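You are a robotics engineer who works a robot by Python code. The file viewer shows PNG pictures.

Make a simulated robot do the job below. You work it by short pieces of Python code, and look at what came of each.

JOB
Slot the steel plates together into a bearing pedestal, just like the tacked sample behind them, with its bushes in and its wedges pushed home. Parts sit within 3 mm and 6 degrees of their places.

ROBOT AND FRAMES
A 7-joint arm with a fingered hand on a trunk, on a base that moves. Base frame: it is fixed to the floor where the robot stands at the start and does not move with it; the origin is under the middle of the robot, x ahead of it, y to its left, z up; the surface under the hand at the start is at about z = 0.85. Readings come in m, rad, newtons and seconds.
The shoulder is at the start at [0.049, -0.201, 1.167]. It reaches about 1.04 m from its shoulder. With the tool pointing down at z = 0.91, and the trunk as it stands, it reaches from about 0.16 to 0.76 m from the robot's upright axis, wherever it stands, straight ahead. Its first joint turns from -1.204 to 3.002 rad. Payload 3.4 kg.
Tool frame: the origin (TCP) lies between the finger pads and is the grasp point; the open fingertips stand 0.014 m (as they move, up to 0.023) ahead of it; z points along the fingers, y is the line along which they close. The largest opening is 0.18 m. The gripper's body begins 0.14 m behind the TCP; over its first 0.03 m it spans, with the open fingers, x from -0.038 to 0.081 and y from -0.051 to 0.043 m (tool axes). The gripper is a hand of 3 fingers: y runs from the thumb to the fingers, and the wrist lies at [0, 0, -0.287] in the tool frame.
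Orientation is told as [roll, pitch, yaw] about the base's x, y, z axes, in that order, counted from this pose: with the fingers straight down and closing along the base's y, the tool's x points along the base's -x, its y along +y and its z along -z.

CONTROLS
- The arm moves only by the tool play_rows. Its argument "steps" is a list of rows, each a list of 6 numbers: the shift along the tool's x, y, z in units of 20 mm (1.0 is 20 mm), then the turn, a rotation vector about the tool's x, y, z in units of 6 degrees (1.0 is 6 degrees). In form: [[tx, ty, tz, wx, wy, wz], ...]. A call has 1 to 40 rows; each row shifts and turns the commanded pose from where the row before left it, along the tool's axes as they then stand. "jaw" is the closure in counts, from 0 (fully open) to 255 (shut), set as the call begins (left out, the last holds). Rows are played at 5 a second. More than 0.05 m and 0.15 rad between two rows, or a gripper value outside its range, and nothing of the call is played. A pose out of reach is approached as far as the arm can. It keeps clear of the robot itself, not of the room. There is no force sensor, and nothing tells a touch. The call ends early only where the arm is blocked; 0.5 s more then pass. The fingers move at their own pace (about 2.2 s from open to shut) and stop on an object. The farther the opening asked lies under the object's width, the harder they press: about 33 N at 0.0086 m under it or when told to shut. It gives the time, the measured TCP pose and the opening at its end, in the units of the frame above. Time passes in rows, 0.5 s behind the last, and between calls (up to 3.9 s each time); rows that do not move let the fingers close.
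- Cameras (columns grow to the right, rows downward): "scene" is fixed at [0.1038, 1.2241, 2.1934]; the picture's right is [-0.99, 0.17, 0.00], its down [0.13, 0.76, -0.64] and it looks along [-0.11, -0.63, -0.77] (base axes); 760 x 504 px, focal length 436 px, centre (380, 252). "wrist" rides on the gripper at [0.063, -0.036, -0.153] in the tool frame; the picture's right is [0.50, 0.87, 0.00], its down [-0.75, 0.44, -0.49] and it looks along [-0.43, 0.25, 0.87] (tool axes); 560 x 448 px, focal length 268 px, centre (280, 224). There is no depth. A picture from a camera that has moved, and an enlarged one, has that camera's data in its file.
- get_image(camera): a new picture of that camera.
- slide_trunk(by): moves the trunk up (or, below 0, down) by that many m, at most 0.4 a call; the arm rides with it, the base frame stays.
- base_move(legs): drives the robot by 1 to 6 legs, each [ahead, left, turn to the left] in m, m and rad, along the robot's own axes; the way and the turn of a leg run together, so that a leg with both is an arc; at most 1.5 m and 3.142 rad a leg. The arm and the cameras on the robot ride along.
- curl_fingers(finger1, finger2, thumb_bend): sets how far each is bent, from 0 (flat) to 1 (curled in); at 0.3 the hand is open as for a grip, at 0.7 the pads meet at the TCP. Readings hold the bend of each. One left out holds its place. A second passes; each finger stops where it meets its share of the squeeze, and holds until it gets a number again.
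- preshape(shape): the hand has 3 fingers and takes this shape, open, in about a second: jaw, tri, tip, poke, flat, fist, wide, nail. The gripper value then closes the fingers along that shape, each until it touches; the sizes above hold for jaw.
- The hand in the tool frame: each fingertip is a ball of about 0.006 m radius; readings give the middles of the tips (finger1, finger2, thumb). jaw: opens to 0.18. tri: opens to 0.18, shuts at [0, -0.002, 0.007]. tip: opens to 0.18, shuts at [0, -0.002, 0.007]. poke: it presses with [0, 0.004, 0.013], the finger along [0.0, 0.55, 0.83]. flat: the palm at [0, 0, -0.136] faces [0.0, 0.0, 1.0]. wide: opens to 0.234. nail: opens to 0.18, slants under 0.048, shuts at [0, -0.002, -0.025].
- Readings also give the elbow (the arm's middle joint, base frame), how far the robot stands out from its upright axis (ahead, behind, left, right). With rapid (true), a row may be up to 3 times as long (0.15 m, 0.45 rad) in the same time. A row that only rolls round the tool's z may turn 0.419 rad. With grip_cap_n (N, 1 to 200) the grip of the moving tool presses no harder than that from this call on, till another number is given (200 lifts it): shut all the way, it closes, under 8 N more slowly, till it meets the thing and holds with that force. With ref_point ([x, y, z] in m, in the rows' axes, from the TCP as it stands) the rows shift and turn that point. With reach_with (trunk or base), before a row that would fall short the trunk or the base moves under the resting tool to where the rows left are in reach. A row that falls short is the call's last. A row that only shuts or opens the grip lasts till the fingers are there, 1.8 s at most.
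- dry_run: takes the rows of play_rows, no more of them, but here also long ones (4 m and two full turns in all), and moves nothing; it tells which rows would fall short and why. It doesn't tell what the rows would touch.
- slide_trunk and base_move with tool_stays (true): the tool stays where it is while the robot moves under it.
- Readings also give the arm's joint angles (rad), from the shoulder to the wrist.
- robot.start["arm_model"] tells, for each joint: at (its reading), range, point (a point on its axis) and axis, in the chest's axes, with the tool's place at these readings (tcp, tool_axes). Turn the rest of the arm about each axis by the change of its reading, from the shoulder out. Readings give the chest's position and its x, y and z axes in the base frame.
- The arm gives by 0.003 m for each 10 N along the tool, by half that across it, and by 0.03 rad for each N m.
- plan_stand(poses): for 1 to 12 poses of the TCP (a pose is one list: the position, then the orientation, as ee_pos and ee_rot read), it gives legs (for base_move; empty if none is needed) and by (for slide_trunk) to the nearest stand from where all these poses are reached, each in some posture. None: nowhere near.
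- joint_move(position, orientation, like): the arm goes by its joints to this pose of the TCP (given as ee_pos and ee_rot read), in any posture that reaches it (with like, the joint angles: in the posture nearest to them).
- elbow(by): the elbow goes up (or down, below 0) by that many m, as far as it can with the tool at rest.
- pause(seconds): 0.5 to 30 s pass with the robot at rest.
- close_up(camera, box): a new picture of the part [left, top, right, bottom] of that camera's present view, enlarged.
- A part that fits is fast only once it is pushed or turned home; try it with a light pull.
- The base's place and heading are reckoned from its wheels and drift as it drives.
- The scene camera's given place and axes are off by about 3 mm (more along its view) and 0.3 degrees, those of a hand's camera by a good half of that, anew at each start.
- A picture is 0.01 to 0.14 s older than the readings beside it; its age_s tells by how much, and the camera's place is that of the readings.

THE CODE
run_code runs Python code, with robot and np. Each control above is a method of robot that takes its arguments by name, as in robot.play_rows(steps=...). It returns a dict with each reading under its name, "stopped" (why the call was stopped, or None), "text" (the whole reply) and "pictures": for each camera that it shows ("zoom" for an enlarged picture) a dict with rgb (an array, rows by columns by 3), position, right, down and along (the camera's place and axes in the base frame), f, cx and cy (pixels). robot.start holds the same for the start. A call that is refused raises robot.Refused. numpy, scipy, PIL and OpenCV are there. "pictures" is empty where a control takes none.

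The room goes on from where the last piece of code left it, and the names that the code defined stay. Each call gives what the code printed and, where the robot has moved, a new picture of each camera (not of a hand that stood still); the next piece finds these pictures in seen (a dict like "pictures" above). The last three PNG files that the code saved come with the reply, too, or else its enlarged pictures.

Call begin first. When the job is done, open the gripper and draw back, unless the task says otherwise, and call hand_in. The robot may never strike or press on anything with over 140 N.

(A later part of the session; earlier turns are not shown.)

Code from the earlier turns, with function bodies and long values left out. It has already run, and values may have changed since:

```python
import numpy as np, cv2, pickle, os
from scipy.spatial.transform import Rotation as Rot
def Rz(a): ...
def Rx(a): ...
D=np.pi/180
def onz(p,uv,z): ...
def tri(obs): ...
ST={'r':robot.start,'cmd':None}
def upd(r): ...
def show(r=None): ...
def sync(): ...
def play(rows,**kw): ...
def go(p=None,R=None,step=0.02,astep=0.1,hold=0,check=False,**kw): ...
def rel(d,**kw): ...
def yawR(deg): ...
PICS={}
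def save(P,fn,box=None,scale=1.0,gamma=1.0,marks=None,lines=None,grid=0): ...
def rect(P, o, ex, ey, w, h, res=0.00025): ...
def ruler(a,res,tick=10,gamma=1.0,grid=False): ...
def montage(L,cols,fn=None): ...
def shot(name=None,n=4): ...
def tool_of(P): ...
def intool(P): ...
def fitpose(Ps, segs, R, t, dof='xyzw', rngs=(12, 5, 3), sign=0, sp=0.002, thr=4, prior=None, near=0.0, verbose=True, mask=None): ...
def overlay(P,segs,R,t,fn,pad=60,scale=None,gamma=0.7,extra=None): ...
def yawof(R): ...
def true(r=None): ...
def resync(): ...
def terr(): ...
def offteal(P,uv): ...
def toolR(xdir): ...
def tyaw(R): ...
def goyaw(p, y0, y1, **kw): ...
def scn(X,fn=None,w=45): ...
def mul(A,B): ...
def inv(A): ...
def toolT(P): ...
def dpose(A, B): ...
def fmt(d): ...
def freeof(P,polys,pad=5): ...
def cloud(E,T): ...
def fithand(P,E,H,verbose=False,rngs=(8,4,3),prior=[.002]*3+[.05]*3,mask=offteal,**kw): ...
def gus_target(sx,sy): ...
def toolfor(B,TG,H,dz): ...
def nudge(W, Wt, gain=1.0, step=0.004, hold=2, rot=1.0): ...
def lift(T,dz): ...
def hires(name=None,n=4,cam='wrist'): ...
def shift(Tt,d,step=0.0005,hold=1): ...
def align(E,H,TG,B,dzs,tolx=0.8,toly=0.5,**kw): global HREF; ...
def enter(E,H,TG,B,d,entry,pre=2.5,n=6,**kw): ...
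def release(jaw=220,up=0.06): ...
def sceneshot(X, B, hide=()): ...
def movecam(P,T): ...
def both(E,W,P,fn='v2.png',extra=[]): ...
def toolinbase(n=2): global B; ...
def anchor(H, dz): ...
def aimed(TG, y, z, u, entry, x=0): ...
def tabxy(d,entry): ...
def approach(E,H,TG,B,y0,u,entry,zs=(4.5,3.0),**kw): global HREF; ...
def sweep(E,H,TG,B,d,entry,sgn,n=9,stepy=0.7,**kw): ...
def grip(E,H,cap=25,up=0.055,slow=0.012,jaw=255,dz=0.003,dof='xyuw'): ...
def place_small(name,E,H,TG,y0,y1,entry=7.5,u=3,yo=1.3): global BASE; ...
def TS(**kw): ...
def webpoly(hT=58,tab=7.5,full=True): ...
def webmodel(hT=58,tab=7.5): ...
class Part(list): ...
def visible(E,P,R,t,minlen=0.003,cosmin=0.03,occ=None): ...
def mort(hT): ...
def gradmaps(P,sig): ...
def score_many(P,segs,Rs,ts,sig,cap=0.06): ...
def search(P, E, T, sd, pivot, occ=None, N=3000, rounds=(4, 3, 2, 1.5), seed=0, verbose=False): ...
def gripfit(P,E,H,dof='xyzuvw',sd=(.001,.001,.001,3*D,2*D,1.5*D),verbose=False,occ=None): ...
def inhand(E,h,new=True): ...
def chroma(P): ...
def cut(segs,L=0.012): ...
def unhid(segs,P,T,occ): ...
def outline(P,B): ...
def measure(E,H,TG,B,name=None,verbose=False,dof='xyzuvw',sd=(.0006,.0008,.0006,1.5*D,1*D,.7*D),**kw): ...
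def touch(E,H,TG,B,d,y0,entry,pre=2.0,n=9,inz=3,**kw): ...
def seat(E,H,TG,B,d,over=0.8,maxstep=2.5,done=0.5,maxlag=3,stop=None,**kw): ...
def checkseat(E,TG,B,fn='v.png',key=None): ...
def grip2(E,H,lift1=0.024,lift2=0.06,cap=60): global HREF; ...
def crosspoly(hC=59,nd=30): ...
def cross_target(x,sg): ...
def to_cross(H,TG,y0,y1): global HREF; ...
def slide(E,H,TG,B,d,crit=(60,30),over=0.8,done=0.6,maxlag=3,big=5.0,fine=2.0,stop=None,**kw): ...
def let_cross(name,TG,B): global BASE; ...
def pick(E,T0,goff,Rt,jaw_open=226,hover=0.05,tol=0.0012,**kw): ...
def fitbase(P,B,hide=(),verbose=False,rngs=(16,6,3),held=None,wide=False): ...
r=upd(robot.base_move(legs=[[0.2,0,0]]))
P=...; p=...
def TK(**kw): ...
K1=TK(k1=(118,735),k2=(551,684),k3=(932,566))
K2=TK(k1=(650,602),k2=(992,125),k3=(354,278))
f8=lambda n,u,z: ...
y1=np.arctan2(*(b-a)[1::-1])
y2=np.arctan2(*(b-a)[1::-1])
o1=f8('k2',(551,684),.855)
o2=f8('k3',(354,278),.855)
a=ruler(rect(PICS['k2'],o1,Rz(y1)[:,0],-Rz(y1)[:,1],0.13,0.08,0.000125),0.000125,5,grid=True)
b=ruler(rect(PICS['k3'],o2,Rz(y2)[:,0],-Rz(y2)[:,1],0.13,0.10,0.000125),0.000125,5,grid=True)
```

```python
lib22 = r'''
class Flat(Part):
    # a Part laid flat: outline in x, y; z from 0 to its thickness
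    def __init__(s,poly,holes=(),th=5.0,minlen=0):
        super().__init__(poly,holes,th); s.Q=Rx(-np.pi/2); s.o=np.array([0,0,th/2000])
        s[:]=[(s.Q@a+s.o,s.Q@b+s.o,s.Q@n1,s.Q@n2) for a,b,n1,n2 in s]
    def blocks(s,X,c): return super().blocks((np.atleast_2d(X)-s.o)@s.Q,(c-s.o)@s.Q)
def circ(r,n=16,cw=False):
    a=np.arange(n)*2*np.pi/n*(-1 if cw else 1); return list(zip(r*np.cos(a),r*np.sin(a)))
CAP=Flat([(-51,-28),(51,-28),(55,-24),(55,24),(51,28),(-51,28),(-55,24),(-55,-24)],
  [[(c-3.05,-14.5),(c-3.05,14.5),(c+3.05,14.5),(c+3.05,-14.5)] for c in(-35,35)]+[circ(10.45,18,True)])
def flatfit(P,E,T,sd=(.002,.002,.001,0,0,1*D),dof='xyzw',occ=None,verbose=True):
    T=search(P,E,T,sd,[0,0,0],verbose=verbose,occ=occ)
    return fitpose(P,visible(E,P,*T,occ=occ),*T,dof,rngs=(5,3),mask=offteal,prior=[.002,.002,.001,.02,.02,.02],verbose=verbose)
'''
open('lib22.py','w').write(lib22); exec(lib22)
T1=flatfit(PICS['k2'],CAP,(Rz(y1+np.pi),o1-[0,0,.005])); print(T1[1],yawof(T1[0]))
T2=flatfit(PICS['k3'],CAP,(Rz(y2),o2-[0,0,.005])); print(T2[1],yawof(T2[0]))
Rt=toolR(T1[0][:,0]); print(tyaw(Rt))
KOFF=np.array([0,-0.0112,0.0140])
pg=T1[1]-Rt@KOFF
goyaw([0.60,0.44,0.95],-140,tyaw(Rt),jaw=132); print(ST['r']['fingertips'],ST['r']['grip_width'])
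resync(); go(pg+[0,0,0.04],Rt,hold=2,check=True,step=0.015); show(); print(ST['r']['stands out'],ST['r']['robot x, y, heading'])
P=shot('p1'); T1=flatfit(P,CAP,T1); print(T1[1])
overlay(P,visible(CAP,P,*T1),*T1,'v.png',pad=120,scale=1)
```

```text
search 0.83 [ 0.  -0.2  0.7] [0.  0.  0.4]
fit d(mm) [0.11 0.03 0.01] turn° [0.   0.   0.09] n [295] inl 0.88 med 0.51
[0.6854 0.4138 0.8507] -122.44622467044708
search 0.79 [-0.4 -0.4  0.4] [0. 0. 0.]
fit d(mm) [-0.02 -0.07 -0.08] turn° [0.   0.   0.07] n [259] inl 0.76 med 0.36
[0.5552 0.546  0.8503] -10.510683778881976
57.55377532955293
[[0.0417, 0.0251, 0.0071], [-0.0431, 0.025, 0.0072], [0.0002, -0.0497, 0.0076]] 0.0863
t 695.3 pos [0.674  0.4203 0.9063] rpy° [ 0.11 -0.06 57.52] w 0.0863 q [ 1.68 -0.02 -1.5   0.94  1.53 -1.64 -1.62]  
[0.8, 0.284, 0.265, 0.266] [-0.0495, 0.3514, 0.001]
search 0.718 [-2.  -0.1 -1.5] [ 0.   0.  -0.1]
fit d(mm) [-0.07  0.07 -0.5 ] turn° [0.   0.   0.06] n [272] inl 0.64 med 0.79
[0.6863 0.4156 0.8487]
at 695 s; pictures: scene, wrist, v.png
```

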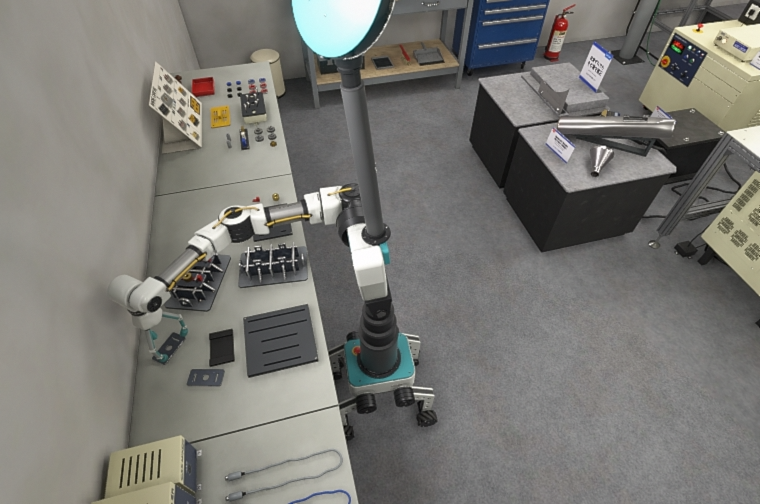

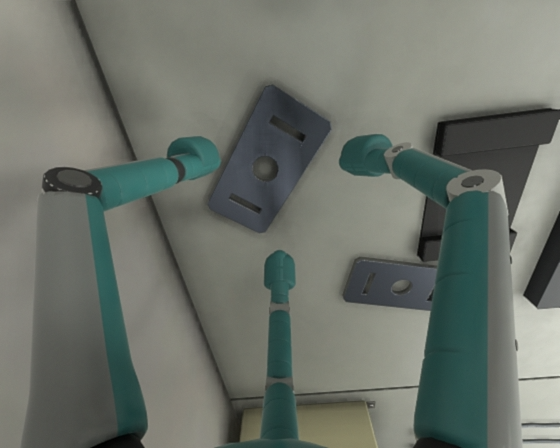

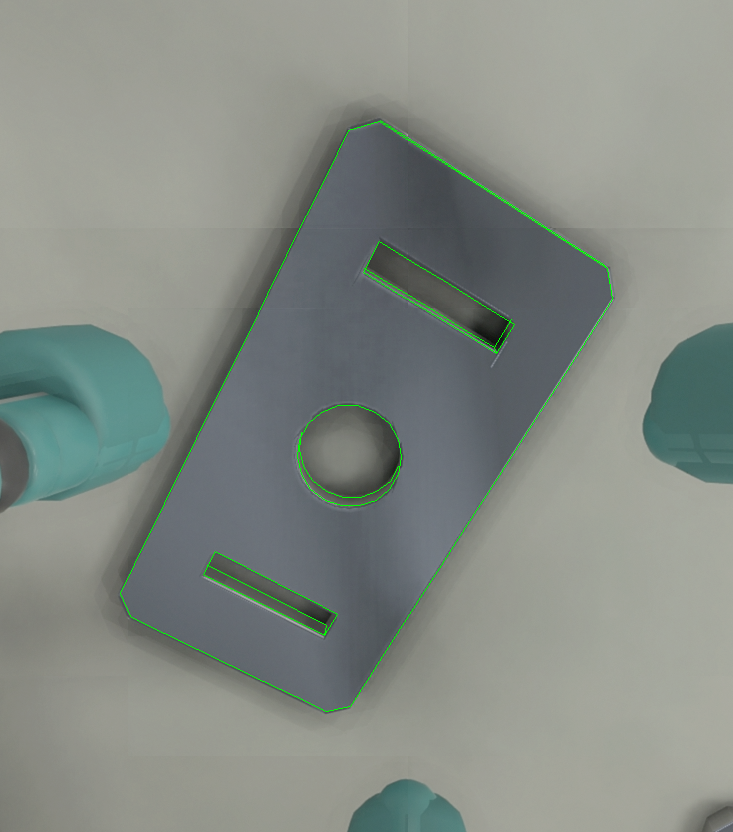

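```python
def setdown(T,off,Rrel=None,pre=1.0):
    Rt=toolR(T[0][:,0]) if Rrel is None else T[0]@Rrel; pg=T[1]-Rt@off
    ST['cmd']=tool_of(PICS['p1']); go(pg+[0,0,0.008],Rt,step=0.008,hold=2)
    P=shot('p2'); return P,Rt,pg
KOFF=np.array([0,-0.0122,0.0140])
P,Rt,pg=setdown(T1,KOFF)
T1=flatfit(P,CAP,T1); H=mul(inv(toolT(P)),T1); print(H[1],Rot.from_matrix(np.diag([1,-1,-1])@H[0]).as_rotvec()/D)
e=H[1]-KOFF; rel(toolT(P)[0]@(e-[0,0,0.003]),step=0.002,hold=2)
for i in range(4):
    P=shot('p2'); T1=flatfit(P,CAP,T1,sd=(.001,.001,.001,0,0,.3*D),verbose=False); H=mul(inv(toolT(P)),T1); print(np.round(H[1]*1000,1),true()[0])
    if i<3: rel(toolT(P)[0]@np.array([H[1][0]*.5,(H[1][1]-KOFF[1])*.5,0.0015]) if i<1 else [0,0,-0.0015],step=0.001,hold=2)
r=play([[0]*6]*5,jaw=158,grip_cap_n=33); print(r['fingertips'],r['grip_width'],true()[0])
P=shot('p3'); HREF=H; h=gripfit(P,CAP,H,verbose=True); print(h[1],Rot.from_matrix(H[0].T@h[0]).as_rotvec()/D)
rel([0,0,0.008],step=0.002,hold=2); print(ST['r']['fingertips'],true()[0])
P=shot('p3'); T=intool(P); h=search(T,CAP,h,[.002,.002,.004,4*D,3*D,2*D],[0,0,0],verbose=True); h=fithand(P,CAP,h,True); print(h[1],Rot.from_matrix(H[0].T@h[0]).as_rotvec()/D)
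overlay(T,visible(CAP,T,*h),*h,'v.png',pad=120,scale=0.9); scn(T1[1],'v2.png',30);
```

```text
search 0.718 [ 0.9  0.6 -0.1] [0.  0.  0.1]
fit d(mm) [-0.01  0.04  0.24] turn° [ 0.    0.   -0.06] n [235] inl 0.66 med 0.65
[ 0.0007 -0.0111  0.0226] [ 0.0409  0.0368 -0.0579]
[  0.  -12.2  15.9] [0.6747 0.4217 0.865 ]
[ -0.7 -11.8  14.6] [0.676  0.4207 0.8643]
[ -1.1 -12.   14.8] [0.6756 0.4205 0.8646]
[ -0.9 -11.7  14.9] [0.6759 0.4205 0.8646]
[[0.0339, 0.0219, 0.0078], [-0.0345, 0.0215, 0.007], [0.0002, -0.0401, 0.0067]] 0.0687 [0.676  0.4196 0.8684]
search 0.122 [ 0.2 -0.5 -0.1] [ 0.4  0.3 -0.4]
fit d(mm) [ 0.58 -0.44 -0.93] turn° [-2.53  0.03 -1.63] n [17] inl 0.91 med 0.39
[-0.0001 -0.0117  0.014 ] [-2.1682  0.3747 -2.0246]
[[0.0472, 0.0229, 0.0076], [-0.049, 0.0245, 0.0084], [0.0002, -0.0401, 0.0067]] [0.6756 0.4219 0.8714]
search 0.1 [ 1.7 -2.5 -2.4] [ 1.7 -1.1 -0.8]
fit d(mm) [-0.48  0.59  5.1 ] turn° [1.76 1.51 0.83] n [27] inl 0.79 med 0.47
[ 0.001  -0.0085  0.0213] [ 1.3429  0.7256 -1.9402]
at 706 s; pictures: scene, wrist, v.png, v2.png
```

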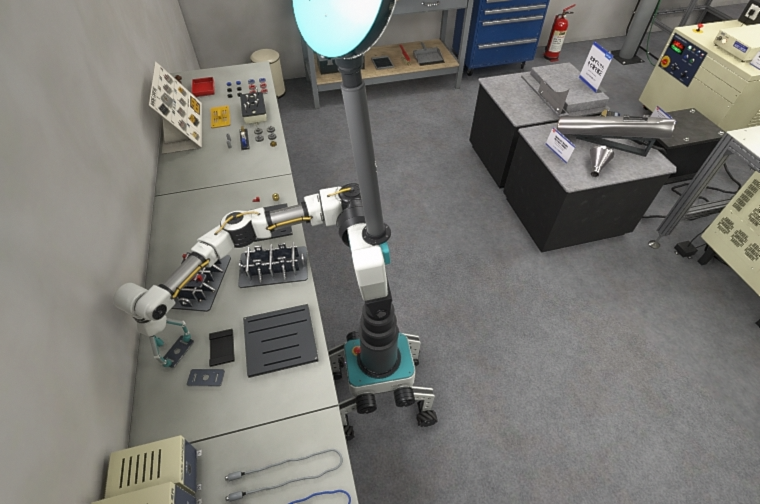

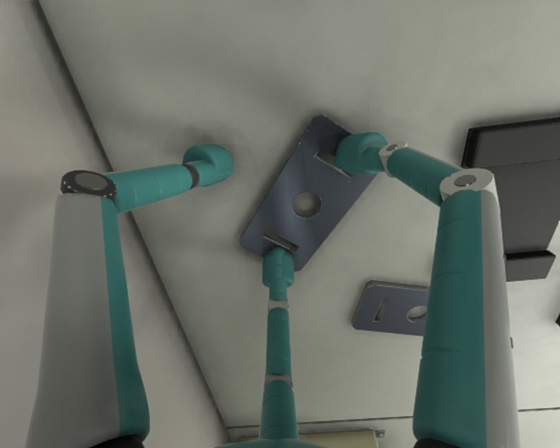

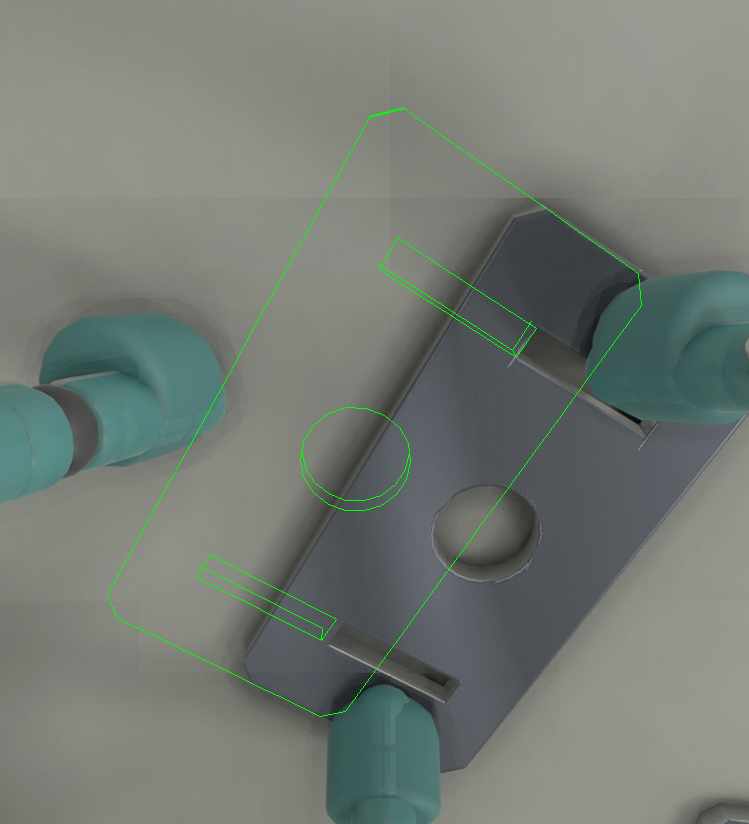

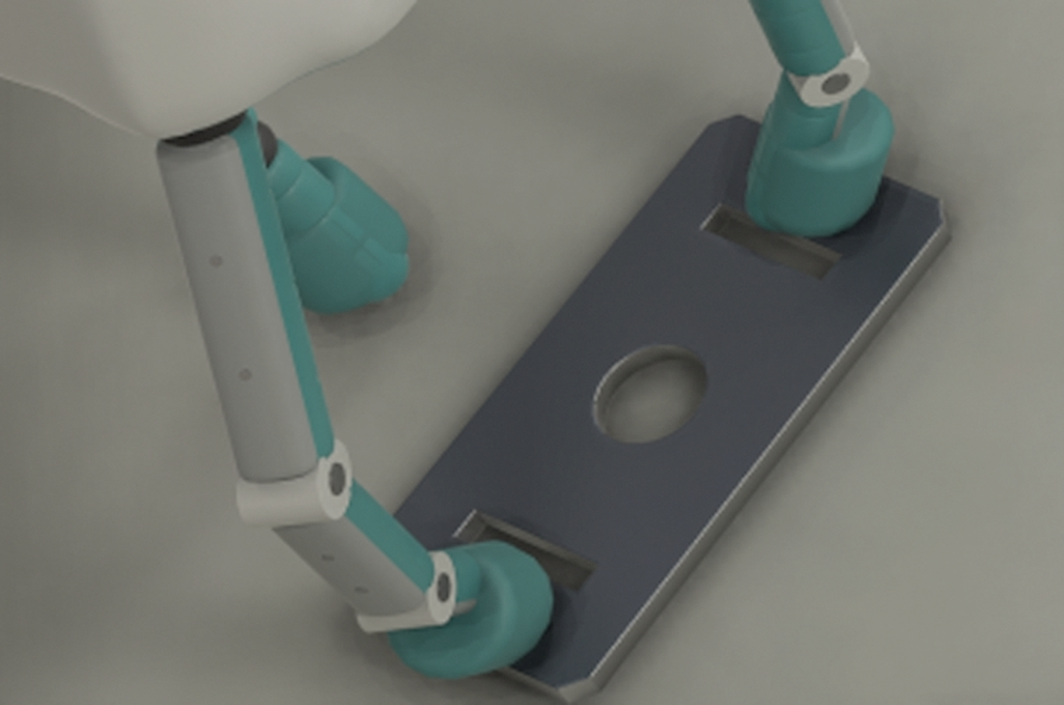

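```python
rel([0,0,0.035],step=0.007,hold=1); r=play([[0]*6]*4,jaw=132,grip_cap_n=12); print(r['fingertips'],r['bend'])
P=shot('p1'); T1=flatfit(P,CAP,(T1[0],T1[1]+Rt[:,1]*0.031),sd=(.005,.005,.001,0,0,4*D)); print(T1[1],yawof(T1[0]))
overlay(P,visible(CAP,P,*T1),*T1,'v.png',pad=120,scale=0.7)
go(ST['cmd'][0]+[-0.05,0.02,0.03],step=0.015)
r=upd(robot.preshape(shape='nail')); print(r['fingertips'],r['bend'])
for j in (100,120,135,150,170,186):
    r=play([[0]*6]*3,jaw=j); print(j,r['grip_width'],r['fingertips'],r['bend'])
r=upd(robot.preshape(shape='jaw')); r=play([[0]*6]*3,jaw=140); print(r['fingertips'],r['bend'])
r=upd(robot.curl_fingers(thumb_bend=0.48)); print(r['text'])
r=upd(robot.curl_fingers(thumb_bend=0.56)); print(r['fingertips'],r['bend'])
r=play([[0]*6]*3); print(r['fingertips'],r['bend'])
```

```text
[[0.042, 0.0254, 0.0071], [-0.0432, 0.0261, 0.0072], [0.0006, -0.0498, 0.0076]] [0.51, 0.51, 0.51]
search 0.681 [ 0.5 -2.3  0.8] [ 0.   0.  -0.4]
fit d(mm) [-0.25  0.12 -0.63] turn° [ 0.    0.   -0.02] n [276] inl 0.62 med 0.95
[0.657  0.4329 0.8489] -122.80074675101396
[[0.0826, 0.048, 0.0064], [-0.0831, 0.0479, 0.0073], [-0.0006, -0.096, 0.0067]] [0.3, 0.3, 0.3]
100 0.1095 [[0.0537, 0.0303, 0.0068], [-0.0526, 0.0305, 0.0082], [-0.0004, -0.0611, 0.007]] [0.46, 0.46, 0.46]
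120 0.0946 [[0.0462, 0.0271, 0.0059], [-0.0461, 0.0272, 0.0081], [-0.0002, -0.0538, 0.0072]] [0.49, 0.49, 0.49]
135 0.0845 [[0.042, 0.0236, 0.0072], [-0.0421, 0.024, 0.0071], [0.0003, -0.0481, 0.0069]] [0.51, 0.51, 0.51]
150 0.0723 [[0.0364, 0.0213, 0.0062], [-0.0355, 0.0212, 0.0071], [0.0006, -0.0424, 0.0073]] [0.54, 0.54, 0.54]
170 0.0601 [[0.0323, 0.0183, -0.0089], [-0.0318, 0.0173, -0.0076], [-0.0003, -0.0355, -0.009]] [0.58, 0.59, 0.48]
186 0.0486 [[0.0273, 0.0165, -0.0231], [-0.0263, 0.015, -0.0235], [0.0, -0.031, -0.0232]] [0.63, 0.63, 0.48]
[[0.0412, 0.0241, 0.0068], [-0.04, 0.0243, 0.0069], [0.0003, -0.0465, 0.0069]] [0.52, 0.52, 0.52]
clock: 722.3
ee_pos: [0.6252, 0.4401, 0.933]
ee_rot: [-0.007, 0.003, 1.005]
grip_width: 0.0741
shape: fingers
bend: [0.52, 0.52, 0.48]
fingertips: [[0.0412, 0.0241, 0.0068], [-0.04, 0.0243, 0.0069], [-0.0001, -0.0556, 0.0071]]
joint angles: [1.696, 0.058, -1.463, 1.215, 1.55, -1.688, -1.419]
elbow: [0.3849, 0.1603, 1.1822]
trunk travel left (down, up): [-0.275, 0.267]
robot x, y, heading: [-0.0495, 0.3514, 0.001]
stands out: [0.75, 0.284, 0.265, 0.271]
chest position: [-0.0148, 0.3495, 1.1689]
chest axes: [[0.995, 0.0002, -0.0997], [0.0, 1.0, 0.0016], [0.0997, -0.0016, 0.995]]
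[[0.0412, 0.0241, 0.0068], [-0.04, 0.0243, 0.0069], [-0.0001, -0.0384, 0.0072]] [0.52, 0.52, 0.56]
[[0.0412, 0.0241, 0.0068], [-0.04, 0.0243, 0.0069], [-0.0001, -0.0384, 0.0072]] [0.52, 0.52, 0.56]
at 724 s; pictures: scene, wrist, v.png
```

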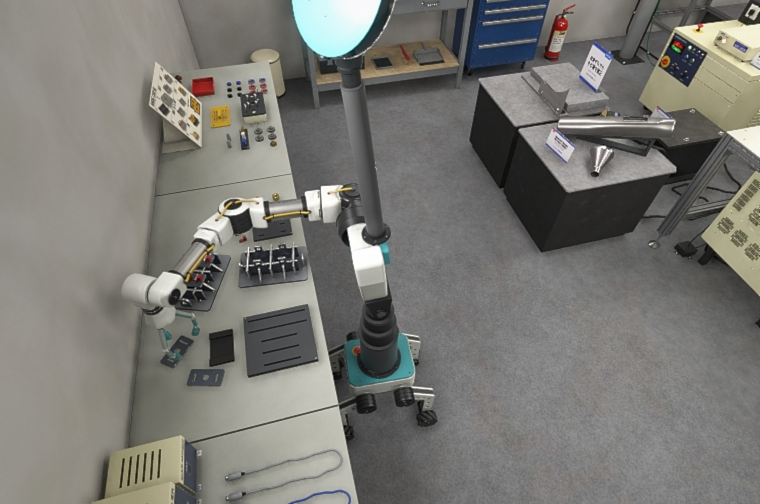

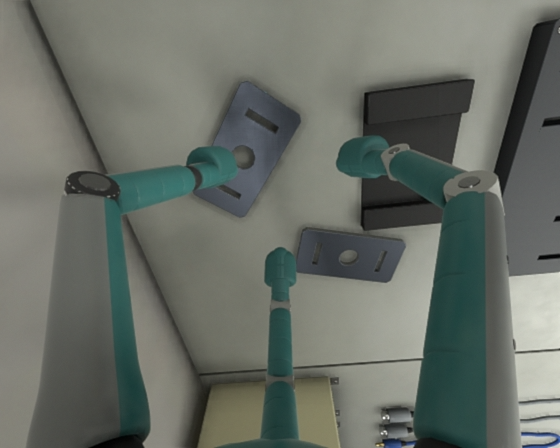

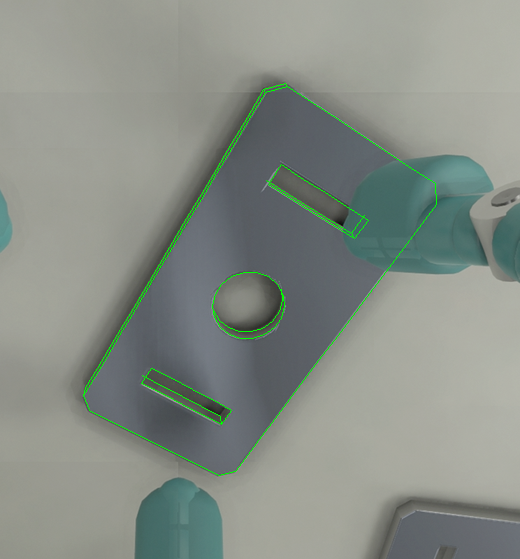

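```python
def capin(T,sd=(.001,.001,.001,0,0,.5*D),dof='xyzw',name='p2'):
    P=shot(name); T=flatfit(P,CAP,T,sd=sd,dof=dof,verbose=False); H=mul(inv(toolT(P)),T)
    print('cap in tool',np.round(H[1]*1000,1),np.round(Rot.from_matrix(np.diag([1,-1,-1])@H[0]).as_rotvec()/D,2),'tool z %.4f cmd %.4f'%(true()[0][2],ST['cmd'][0][2]),np.round(np.array(ST['r']['fingertips'])*1000,1).tolist()); return P,T,H
upd(robot.curl_fingers(finger1=0.52,finger2=0.52,thumb_bend=0.495))
KOFF=np.array([0,-0.0125,0.0147])
Rt=toolR(T1[0][:,0]); resync(); go(T1[1]-Rt@KOFF+[0,0,0.012],Rt,step=0.01,hold=2)
P,T1,H=capin(T1,sd=(.002,.002,.001,0,0,.5*D))
ST['cmd']=tool_of(P); Rt=toolR(T1[0][:,0]); go(T1[1]-Rt@KOFF+[0,0,0.002],Rt,step=0.004,hold=2)
P,T1,H=capin(T1)
rel(toolT(P)[0]@np.array([H[1][0]*.5,(H[1][1]-KOFF[1])*.5,H[1][2]-KOFF[2]+0.003]),step=0.0015,hold=2)
P,T1,H=capin(T1)
for b in (0.52,0.535,0.545,0.555):
    upd(robot.curl_fingers(thumb_bend=b)); print(b,ST['r']['bend']); P,T1,H=capin(T1,sd=(.001,.002,.001,1*D,0,.5*D),dof='xyzuw')
T=intool(P); overlay(T,visible(CAP,T,*H),*H,'v.png',pad=120,scale=0.8)
```

```text
cap in tool [  1.5 -12.5  27.5] [-0.08  0.03 -0.17] tool z 0.8775 cmd 0.8756 [[41.2, 24.1, 6.8], [-40.0, 24.3, 6.9], [0.0, -54.4, 7.6]]
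cap in tool [  0.  -12.9  14.8] [ 0.02 -0.13 -0.14] tool z 0.8649 cmd 0.8658 [[41.2, 24.1, 6.8], [-40.0, 24.3, 6.9], [0.0, -54.4, 7.6]]
cap in tool [  0.2 -13.1  15.3] [ 0.09 -0.32 -0.21] tool z 0.8654 cmd 0.8627 [[40.4, 22.7, 8.3], [-40.2, 23.5, 7.3], [0.0, -54.4, 7.6]]
0.52 [0.52, 0.53, 0.52]
cap in tool [ -0.  -12.4  14.5] [ 1.08 -0.14  0.3 ] tool z 0.8646 cmd 0.8627 [[40.8, 23.9, 6.6], [-39.0, 24.5, 7.0], [-0.5, -45.8, 7.4]]
0.535 [0.52, 0.53, 0.52]
cap in tool [  0.5 -10.8  14.5] [ 0.67 -0.1   0.42] tool z 0.8638 cmd 0.8627 [[41.1, 21.7, 6.3], [-38.4, 23.6, 7.3], [0.5, -47.1, 6.9]]
0.545 [0.52, 0.52, 0.54]
cap in tool [ 0.4 -9.9 14.8] [ 0.91 -0.45  0.43] tool z 0.8642 cmd 0.8627 [[41.1, 23.4, 6.9], [-40.0, 23.7, 7.9], [0.8, -42.3, 7.9]]
0.555 [0.52, 0.51, 0.55]
cap in tool [-0.6 -8.3 15.8] [ 2.44 -0.12  0.1 ] tool z 0.8660 cmd 0.8627 [[40.6, 24.2, 8.5], [-42.7, 23.9, 8.2], [0.7, -40.7, 7.5]]
at 734 s; pictures: scene, wrist, v.png
```

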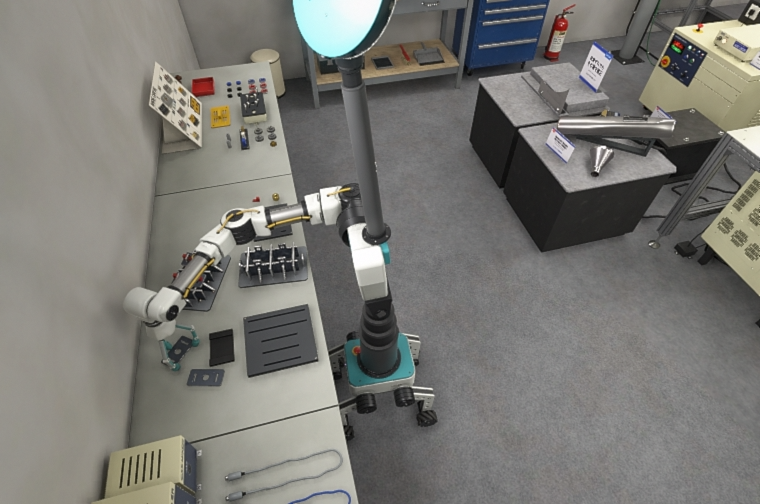

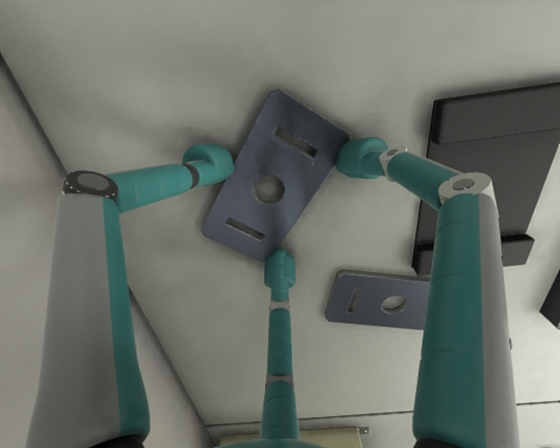

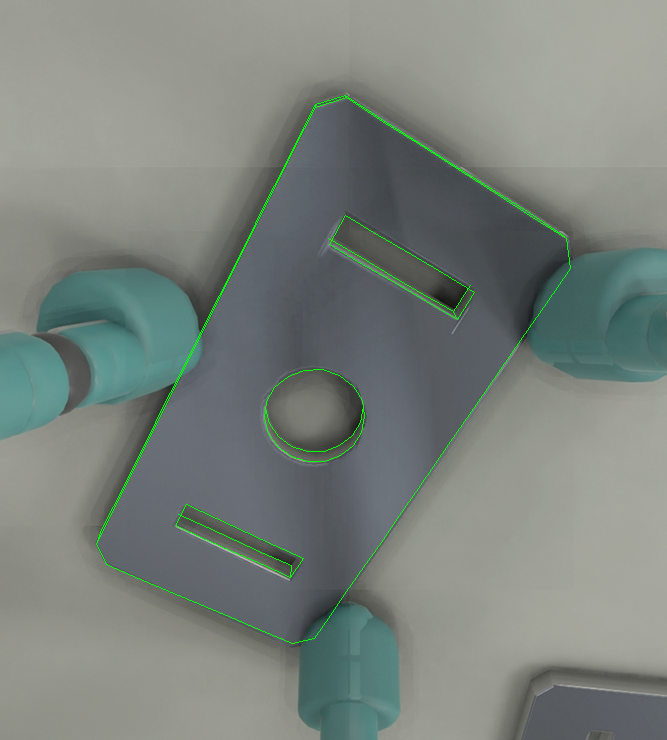

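```python
upd(robot.curl_fingers(thumb_bend=0.50)); rel([0,0,0.007],step=0.002,hold=1,grip_cap_n=30)
upd(robot.curl_fingers(finger1=0.52,finger2=0.52,thumb_bend=0.515))
P,T1,H=capin(T1,sd=(.002,.003,.001,1*D,0,1*D),dof='xyzuw')
T1=(Rz(yawof(T1[0])*D),T1[1])
KOFF=np.array([0,-0.0112,0.0147])
ST['cmd']=tool_of(P); Rt=toolR(T1[0][:,0]); go(T1[1]-Rt@KOFF+[0,0,0.001],Rt,step=0.002,hold=2)
P,T1,H=capin(T1)
rel([0,0,-(H[1][2]-KOFF[2])-0.003],step=0.0015,hold=2); P,T1,H=capin(T1)
rel([0,0,-0.003],step=0.0015,hold=2); P,T1,H=capin(T1)
T=intool(P); overlay(T,visible(CAP,T,*H),*H,'v.png',pad=120,scale=0.8)
```

```text
cap in tool [ 0.5 -9.6 19.2] [ 2.41 -0.3   0.39] tool z 0.8691 cmd 0.8697 [[40.9, 24.1, 6.9], [-40.2, 23.3, 7.2], [0.3, -48.7, 6.7]]
cap in tool [ -0.2 -11.7  16.4] [ 0.13  0.1  -0.09] tool z 0.8661 cmd 0.8643 [[40.9, 24.1, 6.9], [-40.2, 23.3, 7.2], [0.3, -48.7, 6.7]]
cap in tool [  0.3 -13.   14.8] [ 0.27 -0.13 -0.17] tool z 0.8642 cmd 0.8595 [[40.5, 22.3, 7.2], [-40.1, 22.7, 8.7], [0.3, -48.7, 6.7]]
cap in tool [ -0.6 -12.1  14.4] [ 0.24  0.41 -0.23] tool z 0.8648 cmd 0.8565 [[39.2, 24.1, 7.4], [-44.0, 23.6, 6.7], [0.3, -48.7, 6.7]]
at 742 s; pictures: scene, wrist, v.png
```

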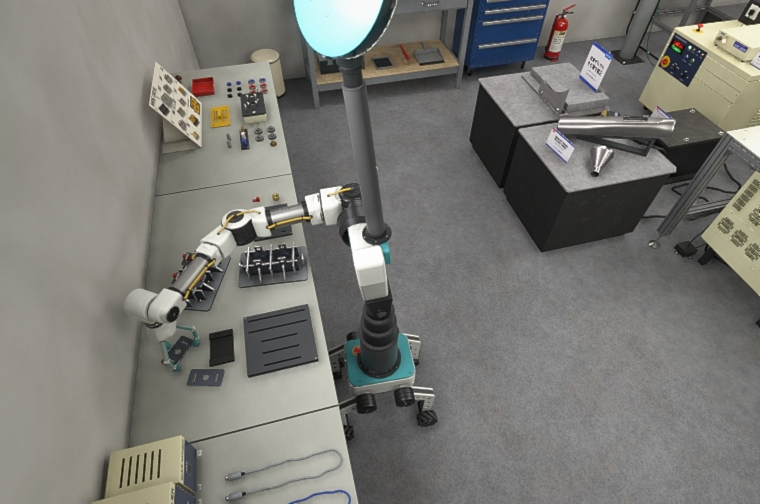

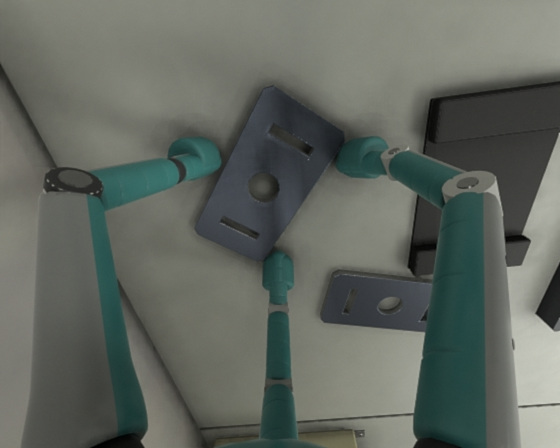

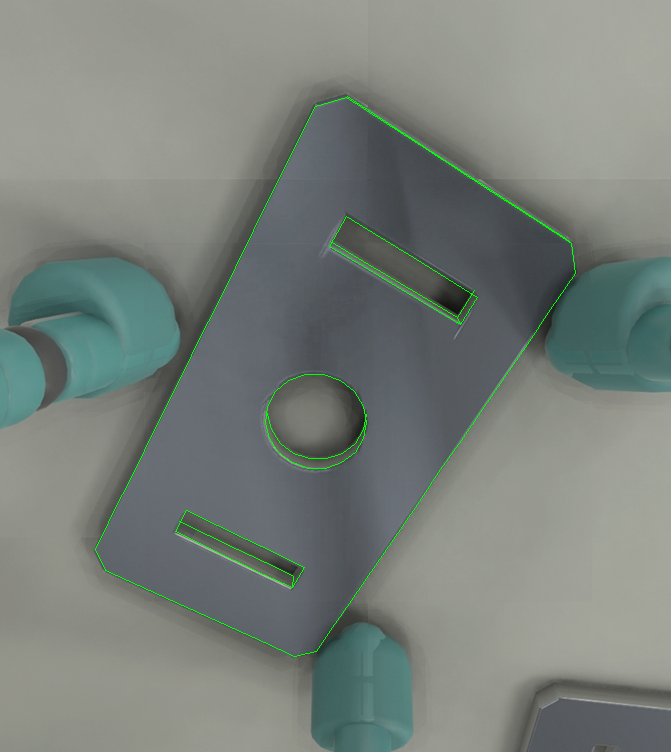

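```python
for b in (0.54,0.56):
    upd(robot.curl_fingers(thumb_bend=b)); print(b,ST['r']['bend']); P,T1,H=capin(T1,sd=(.001,.003,.0005,0,0,.5*D),dof='xyw')
T=intool(P); overlay(T,visible(CAP,T,*H),*H,'v.png',pad=120,scale=1.2); scn(T1[1],'v2.png',25);
```

```text
0.54 [0.52, 0.48, 0.55]
cap in tool [  1.3 -11.2  15.8] [-0.29  0.07 -0.69] tool z 0.8664 cmd 0.8565 [[41.0, 21.8, 8.1], [-52.3, 21.5, 7.4], [-0.2, -45.5, 8.6]]
0.56 [0.52, 0.53, 0.57]
cap in tool [ 1.9 -8.  15.4] [-0.04  0.39  1.02] tool z 0.8665 cmd 0.8565 [[41.5, 23.2, 8.6], [-37.5, 26.0, 5.5], [0.7, -41.3, 9.2]]
at 744 s; pictures: scene, wrist, v.png, v2.png
```

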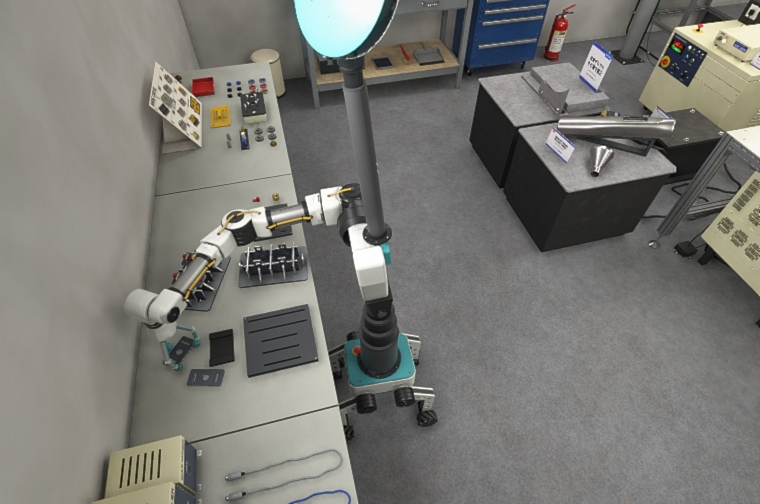

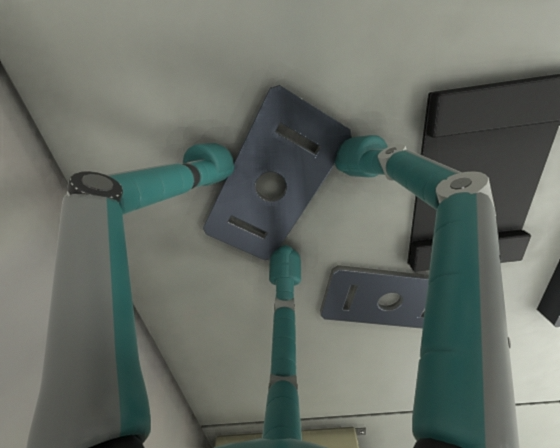

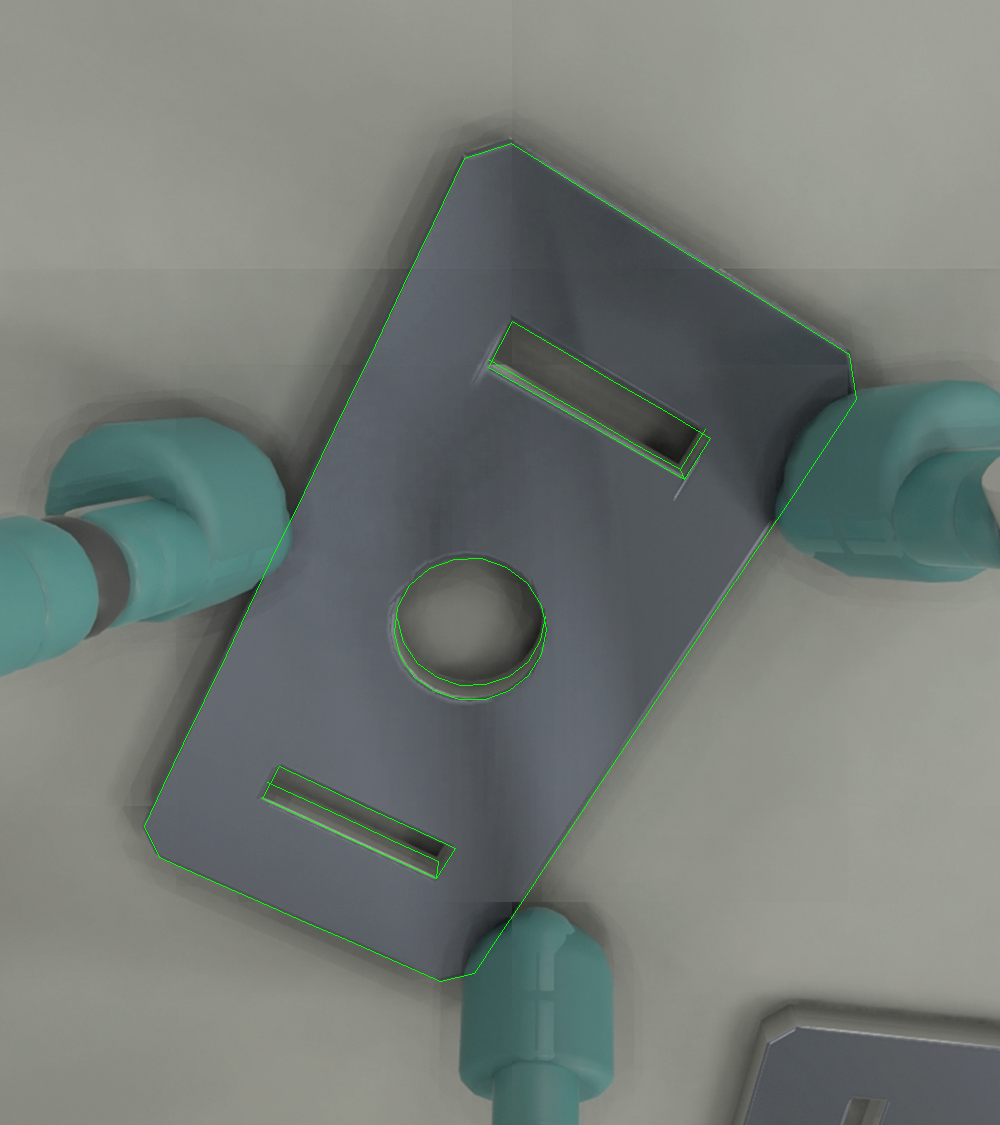

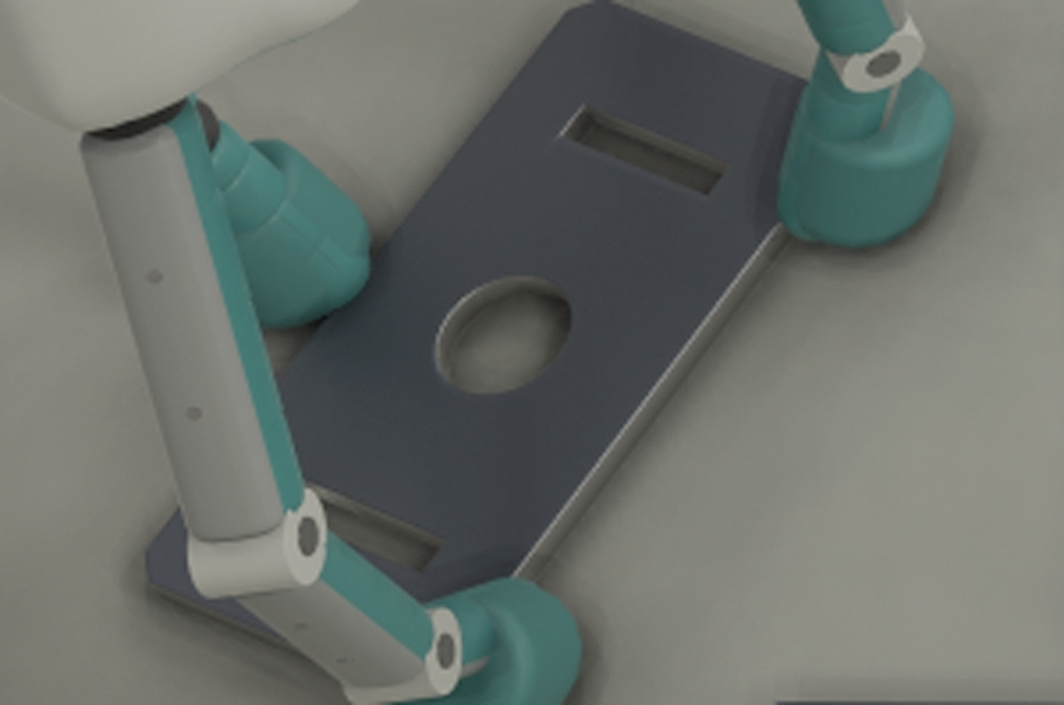

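```python
HREF=H
for s in (0.005,0.004,0.004):
    rel([0,0,s],step=0.001,hold=1); P,T1,H=capin(T1,sd=(.002,.004,.002,2*D,1*D,1*D),dof='xyzuvw'); print('cap z',T1[1][2])
T=intool(P); overlay(T,visible(CAP,T,*H),*H,'v.png',pad=120,scale=0.9); scn(T1[1],'v2.png',25);
```

```text
cap in tool [ 1.2 -5.4 17.1] [-0.51  1.72  3.38] tool z 0.8666 cmd 0.8615 [[40.8, 24.3, 9.2], [-34.1, 28.6, 5.4], [0.4, -38.0, 9.7]]
cap z 0.8479142838045313
cap in tool [ 1.2 -5.  19.3] [-0.09  2.    3.09] tool z 0.8676 cmd 0.8655 [[40.9, 23.0, 7.9], [-32.8, 26.7, 6.4], [-0.2, -46.4, 9.5]]
cap z 0.8482514507287101
cap in tool [ 0.2 -4.8 22.2] [-0.16  1.99  2.92] tool z 0.8702 cmd 0.8695 [[40.2, 23.1, 8.0], [-32.8, 26.7, 6.4], [-0.1, -38.0, 6.7]]
cap z 0.8464694552313305
at 749 s; pictures: scene, wrist, v.png, v2.png
```

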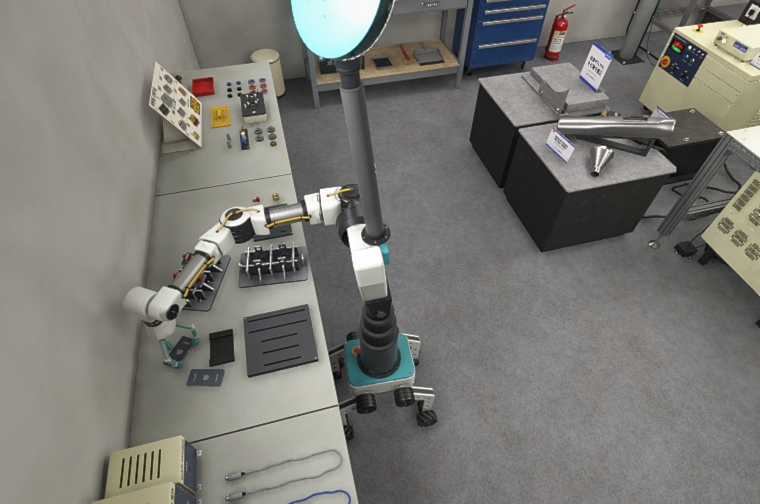

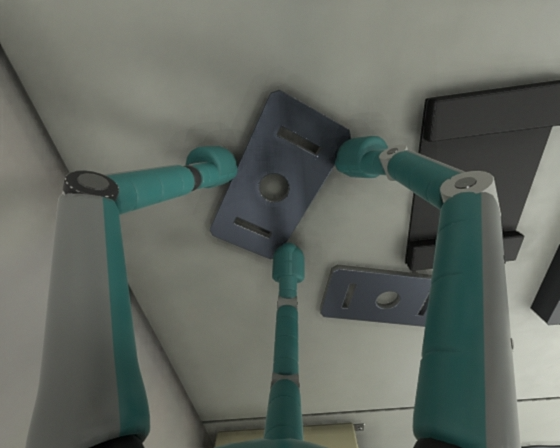

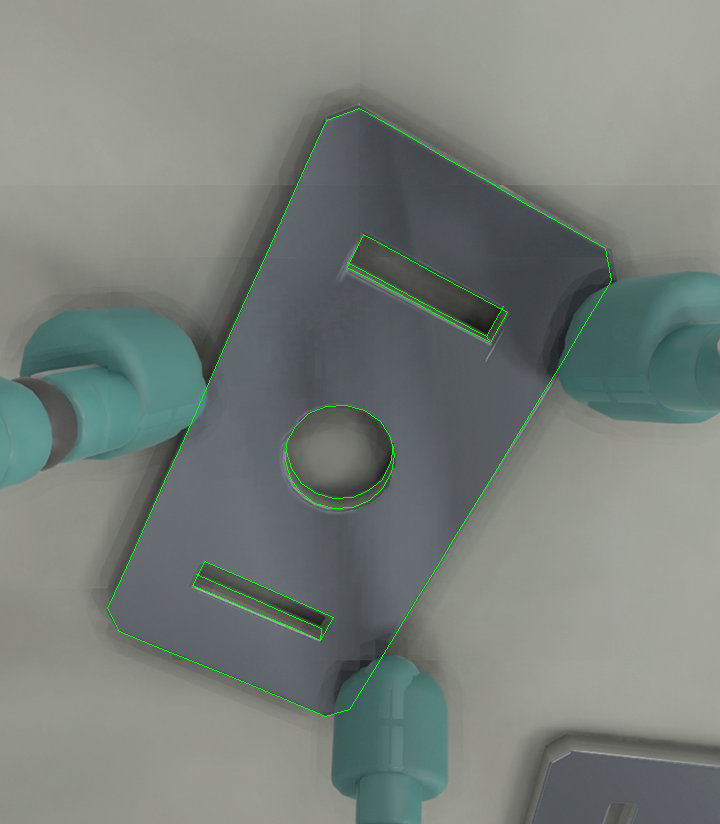

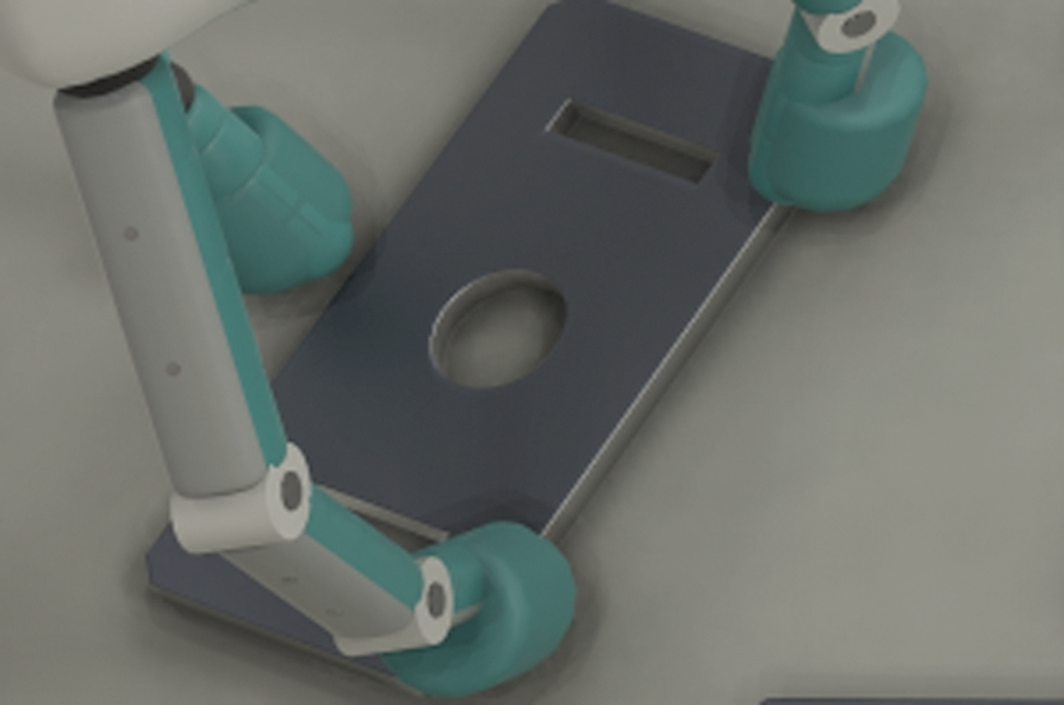

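```python
rel([0,0,0.02],step=0.005,hold=1); upd(robot.preshape(shape='nail')); r=play([[0]*6]*3,jaw=133); print(r['fingertips'])
def land(T1,pre=0.001):
    T1=(Rz(yawof(T1[0])*D),np.array([*T1[1][:2],0.8495]))
    P,T1,H=capin(T1,sd=(.003,.003,.001,0,0,2*D))
    ST['cmd']=tool_of(P); Rt=toolR(T1[0][:,0]); go(T1[1]-Rt@KOFF+[0,0,0.004],Rt,step=0.005,hold=2)
    P,T1,H=capin(T1)
    ST['cmd']=tool_of(P); Rt=toolR(T1[0][:,0]); go(T1[1]-Rt@KOFF-[0,0,pre],Rt,step=0.002,hold=2)
    return capin(T1)
KOFF=np.array([0,-0.0122,0.0147])
P,T1,H=land(T1,0.0015)
r=play([[0]*6]*6,jaw=255,grip_cap_n=6); print(r['grip_width'])
P,T1,H=capin(T1,sd=(.002,.004,.001,0,0,2*D))
T=intool(P); overlay(T,visible(CAP,T,*H),*H,'v.png',pad=120,scale=0.9); scn(T1[1],'v2.png',25);
```

```text
[[0.0432, 0.0254, 0.0067], [-0.0417, 0.0242, 0.0073], [0.0, -0.0493, 0.0066]]
cap in tool [ 1.6 -4.8 42.2] [0.12 0.16 2.98] tool z 0.8915 cmd 0.8895 [[43.2, 25.4, 6.7], [-41.7, 24.2, 7.3], [0.0, -49.3, 6.6]]
cap in tool [ -0.4 -13.   17.3] [-0.14 -0.07 -0.04] tool z 0.8662 cmd 0.8678 [[43.2, 25.4, 6.7], [-43.1, 24.9, 6.8], [0.0, -49.3, 6.6]]
cap in tool [ -0.8 -12.2  14.8] [-0.06 -0.08 -0.04] tool z 0.8647 cmd 0.8616 [[43.2, 25.4, 6.7], [-43.1, 24.9, 6.8], [0.0, -49.3, 6.6]]
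0.049
cap in tool [-0.8 -4.4 13.7] [-0.18 -0.09 -0.23] tool z 0.8637 cmd 0.8616 [[12.8, 8.4, -25.1], [-14.5, 8.3, -24.1], [-0.2, -46.3, 6.5]]
at 762 s; pictures: scene, wrist, v.png, v2.png
```

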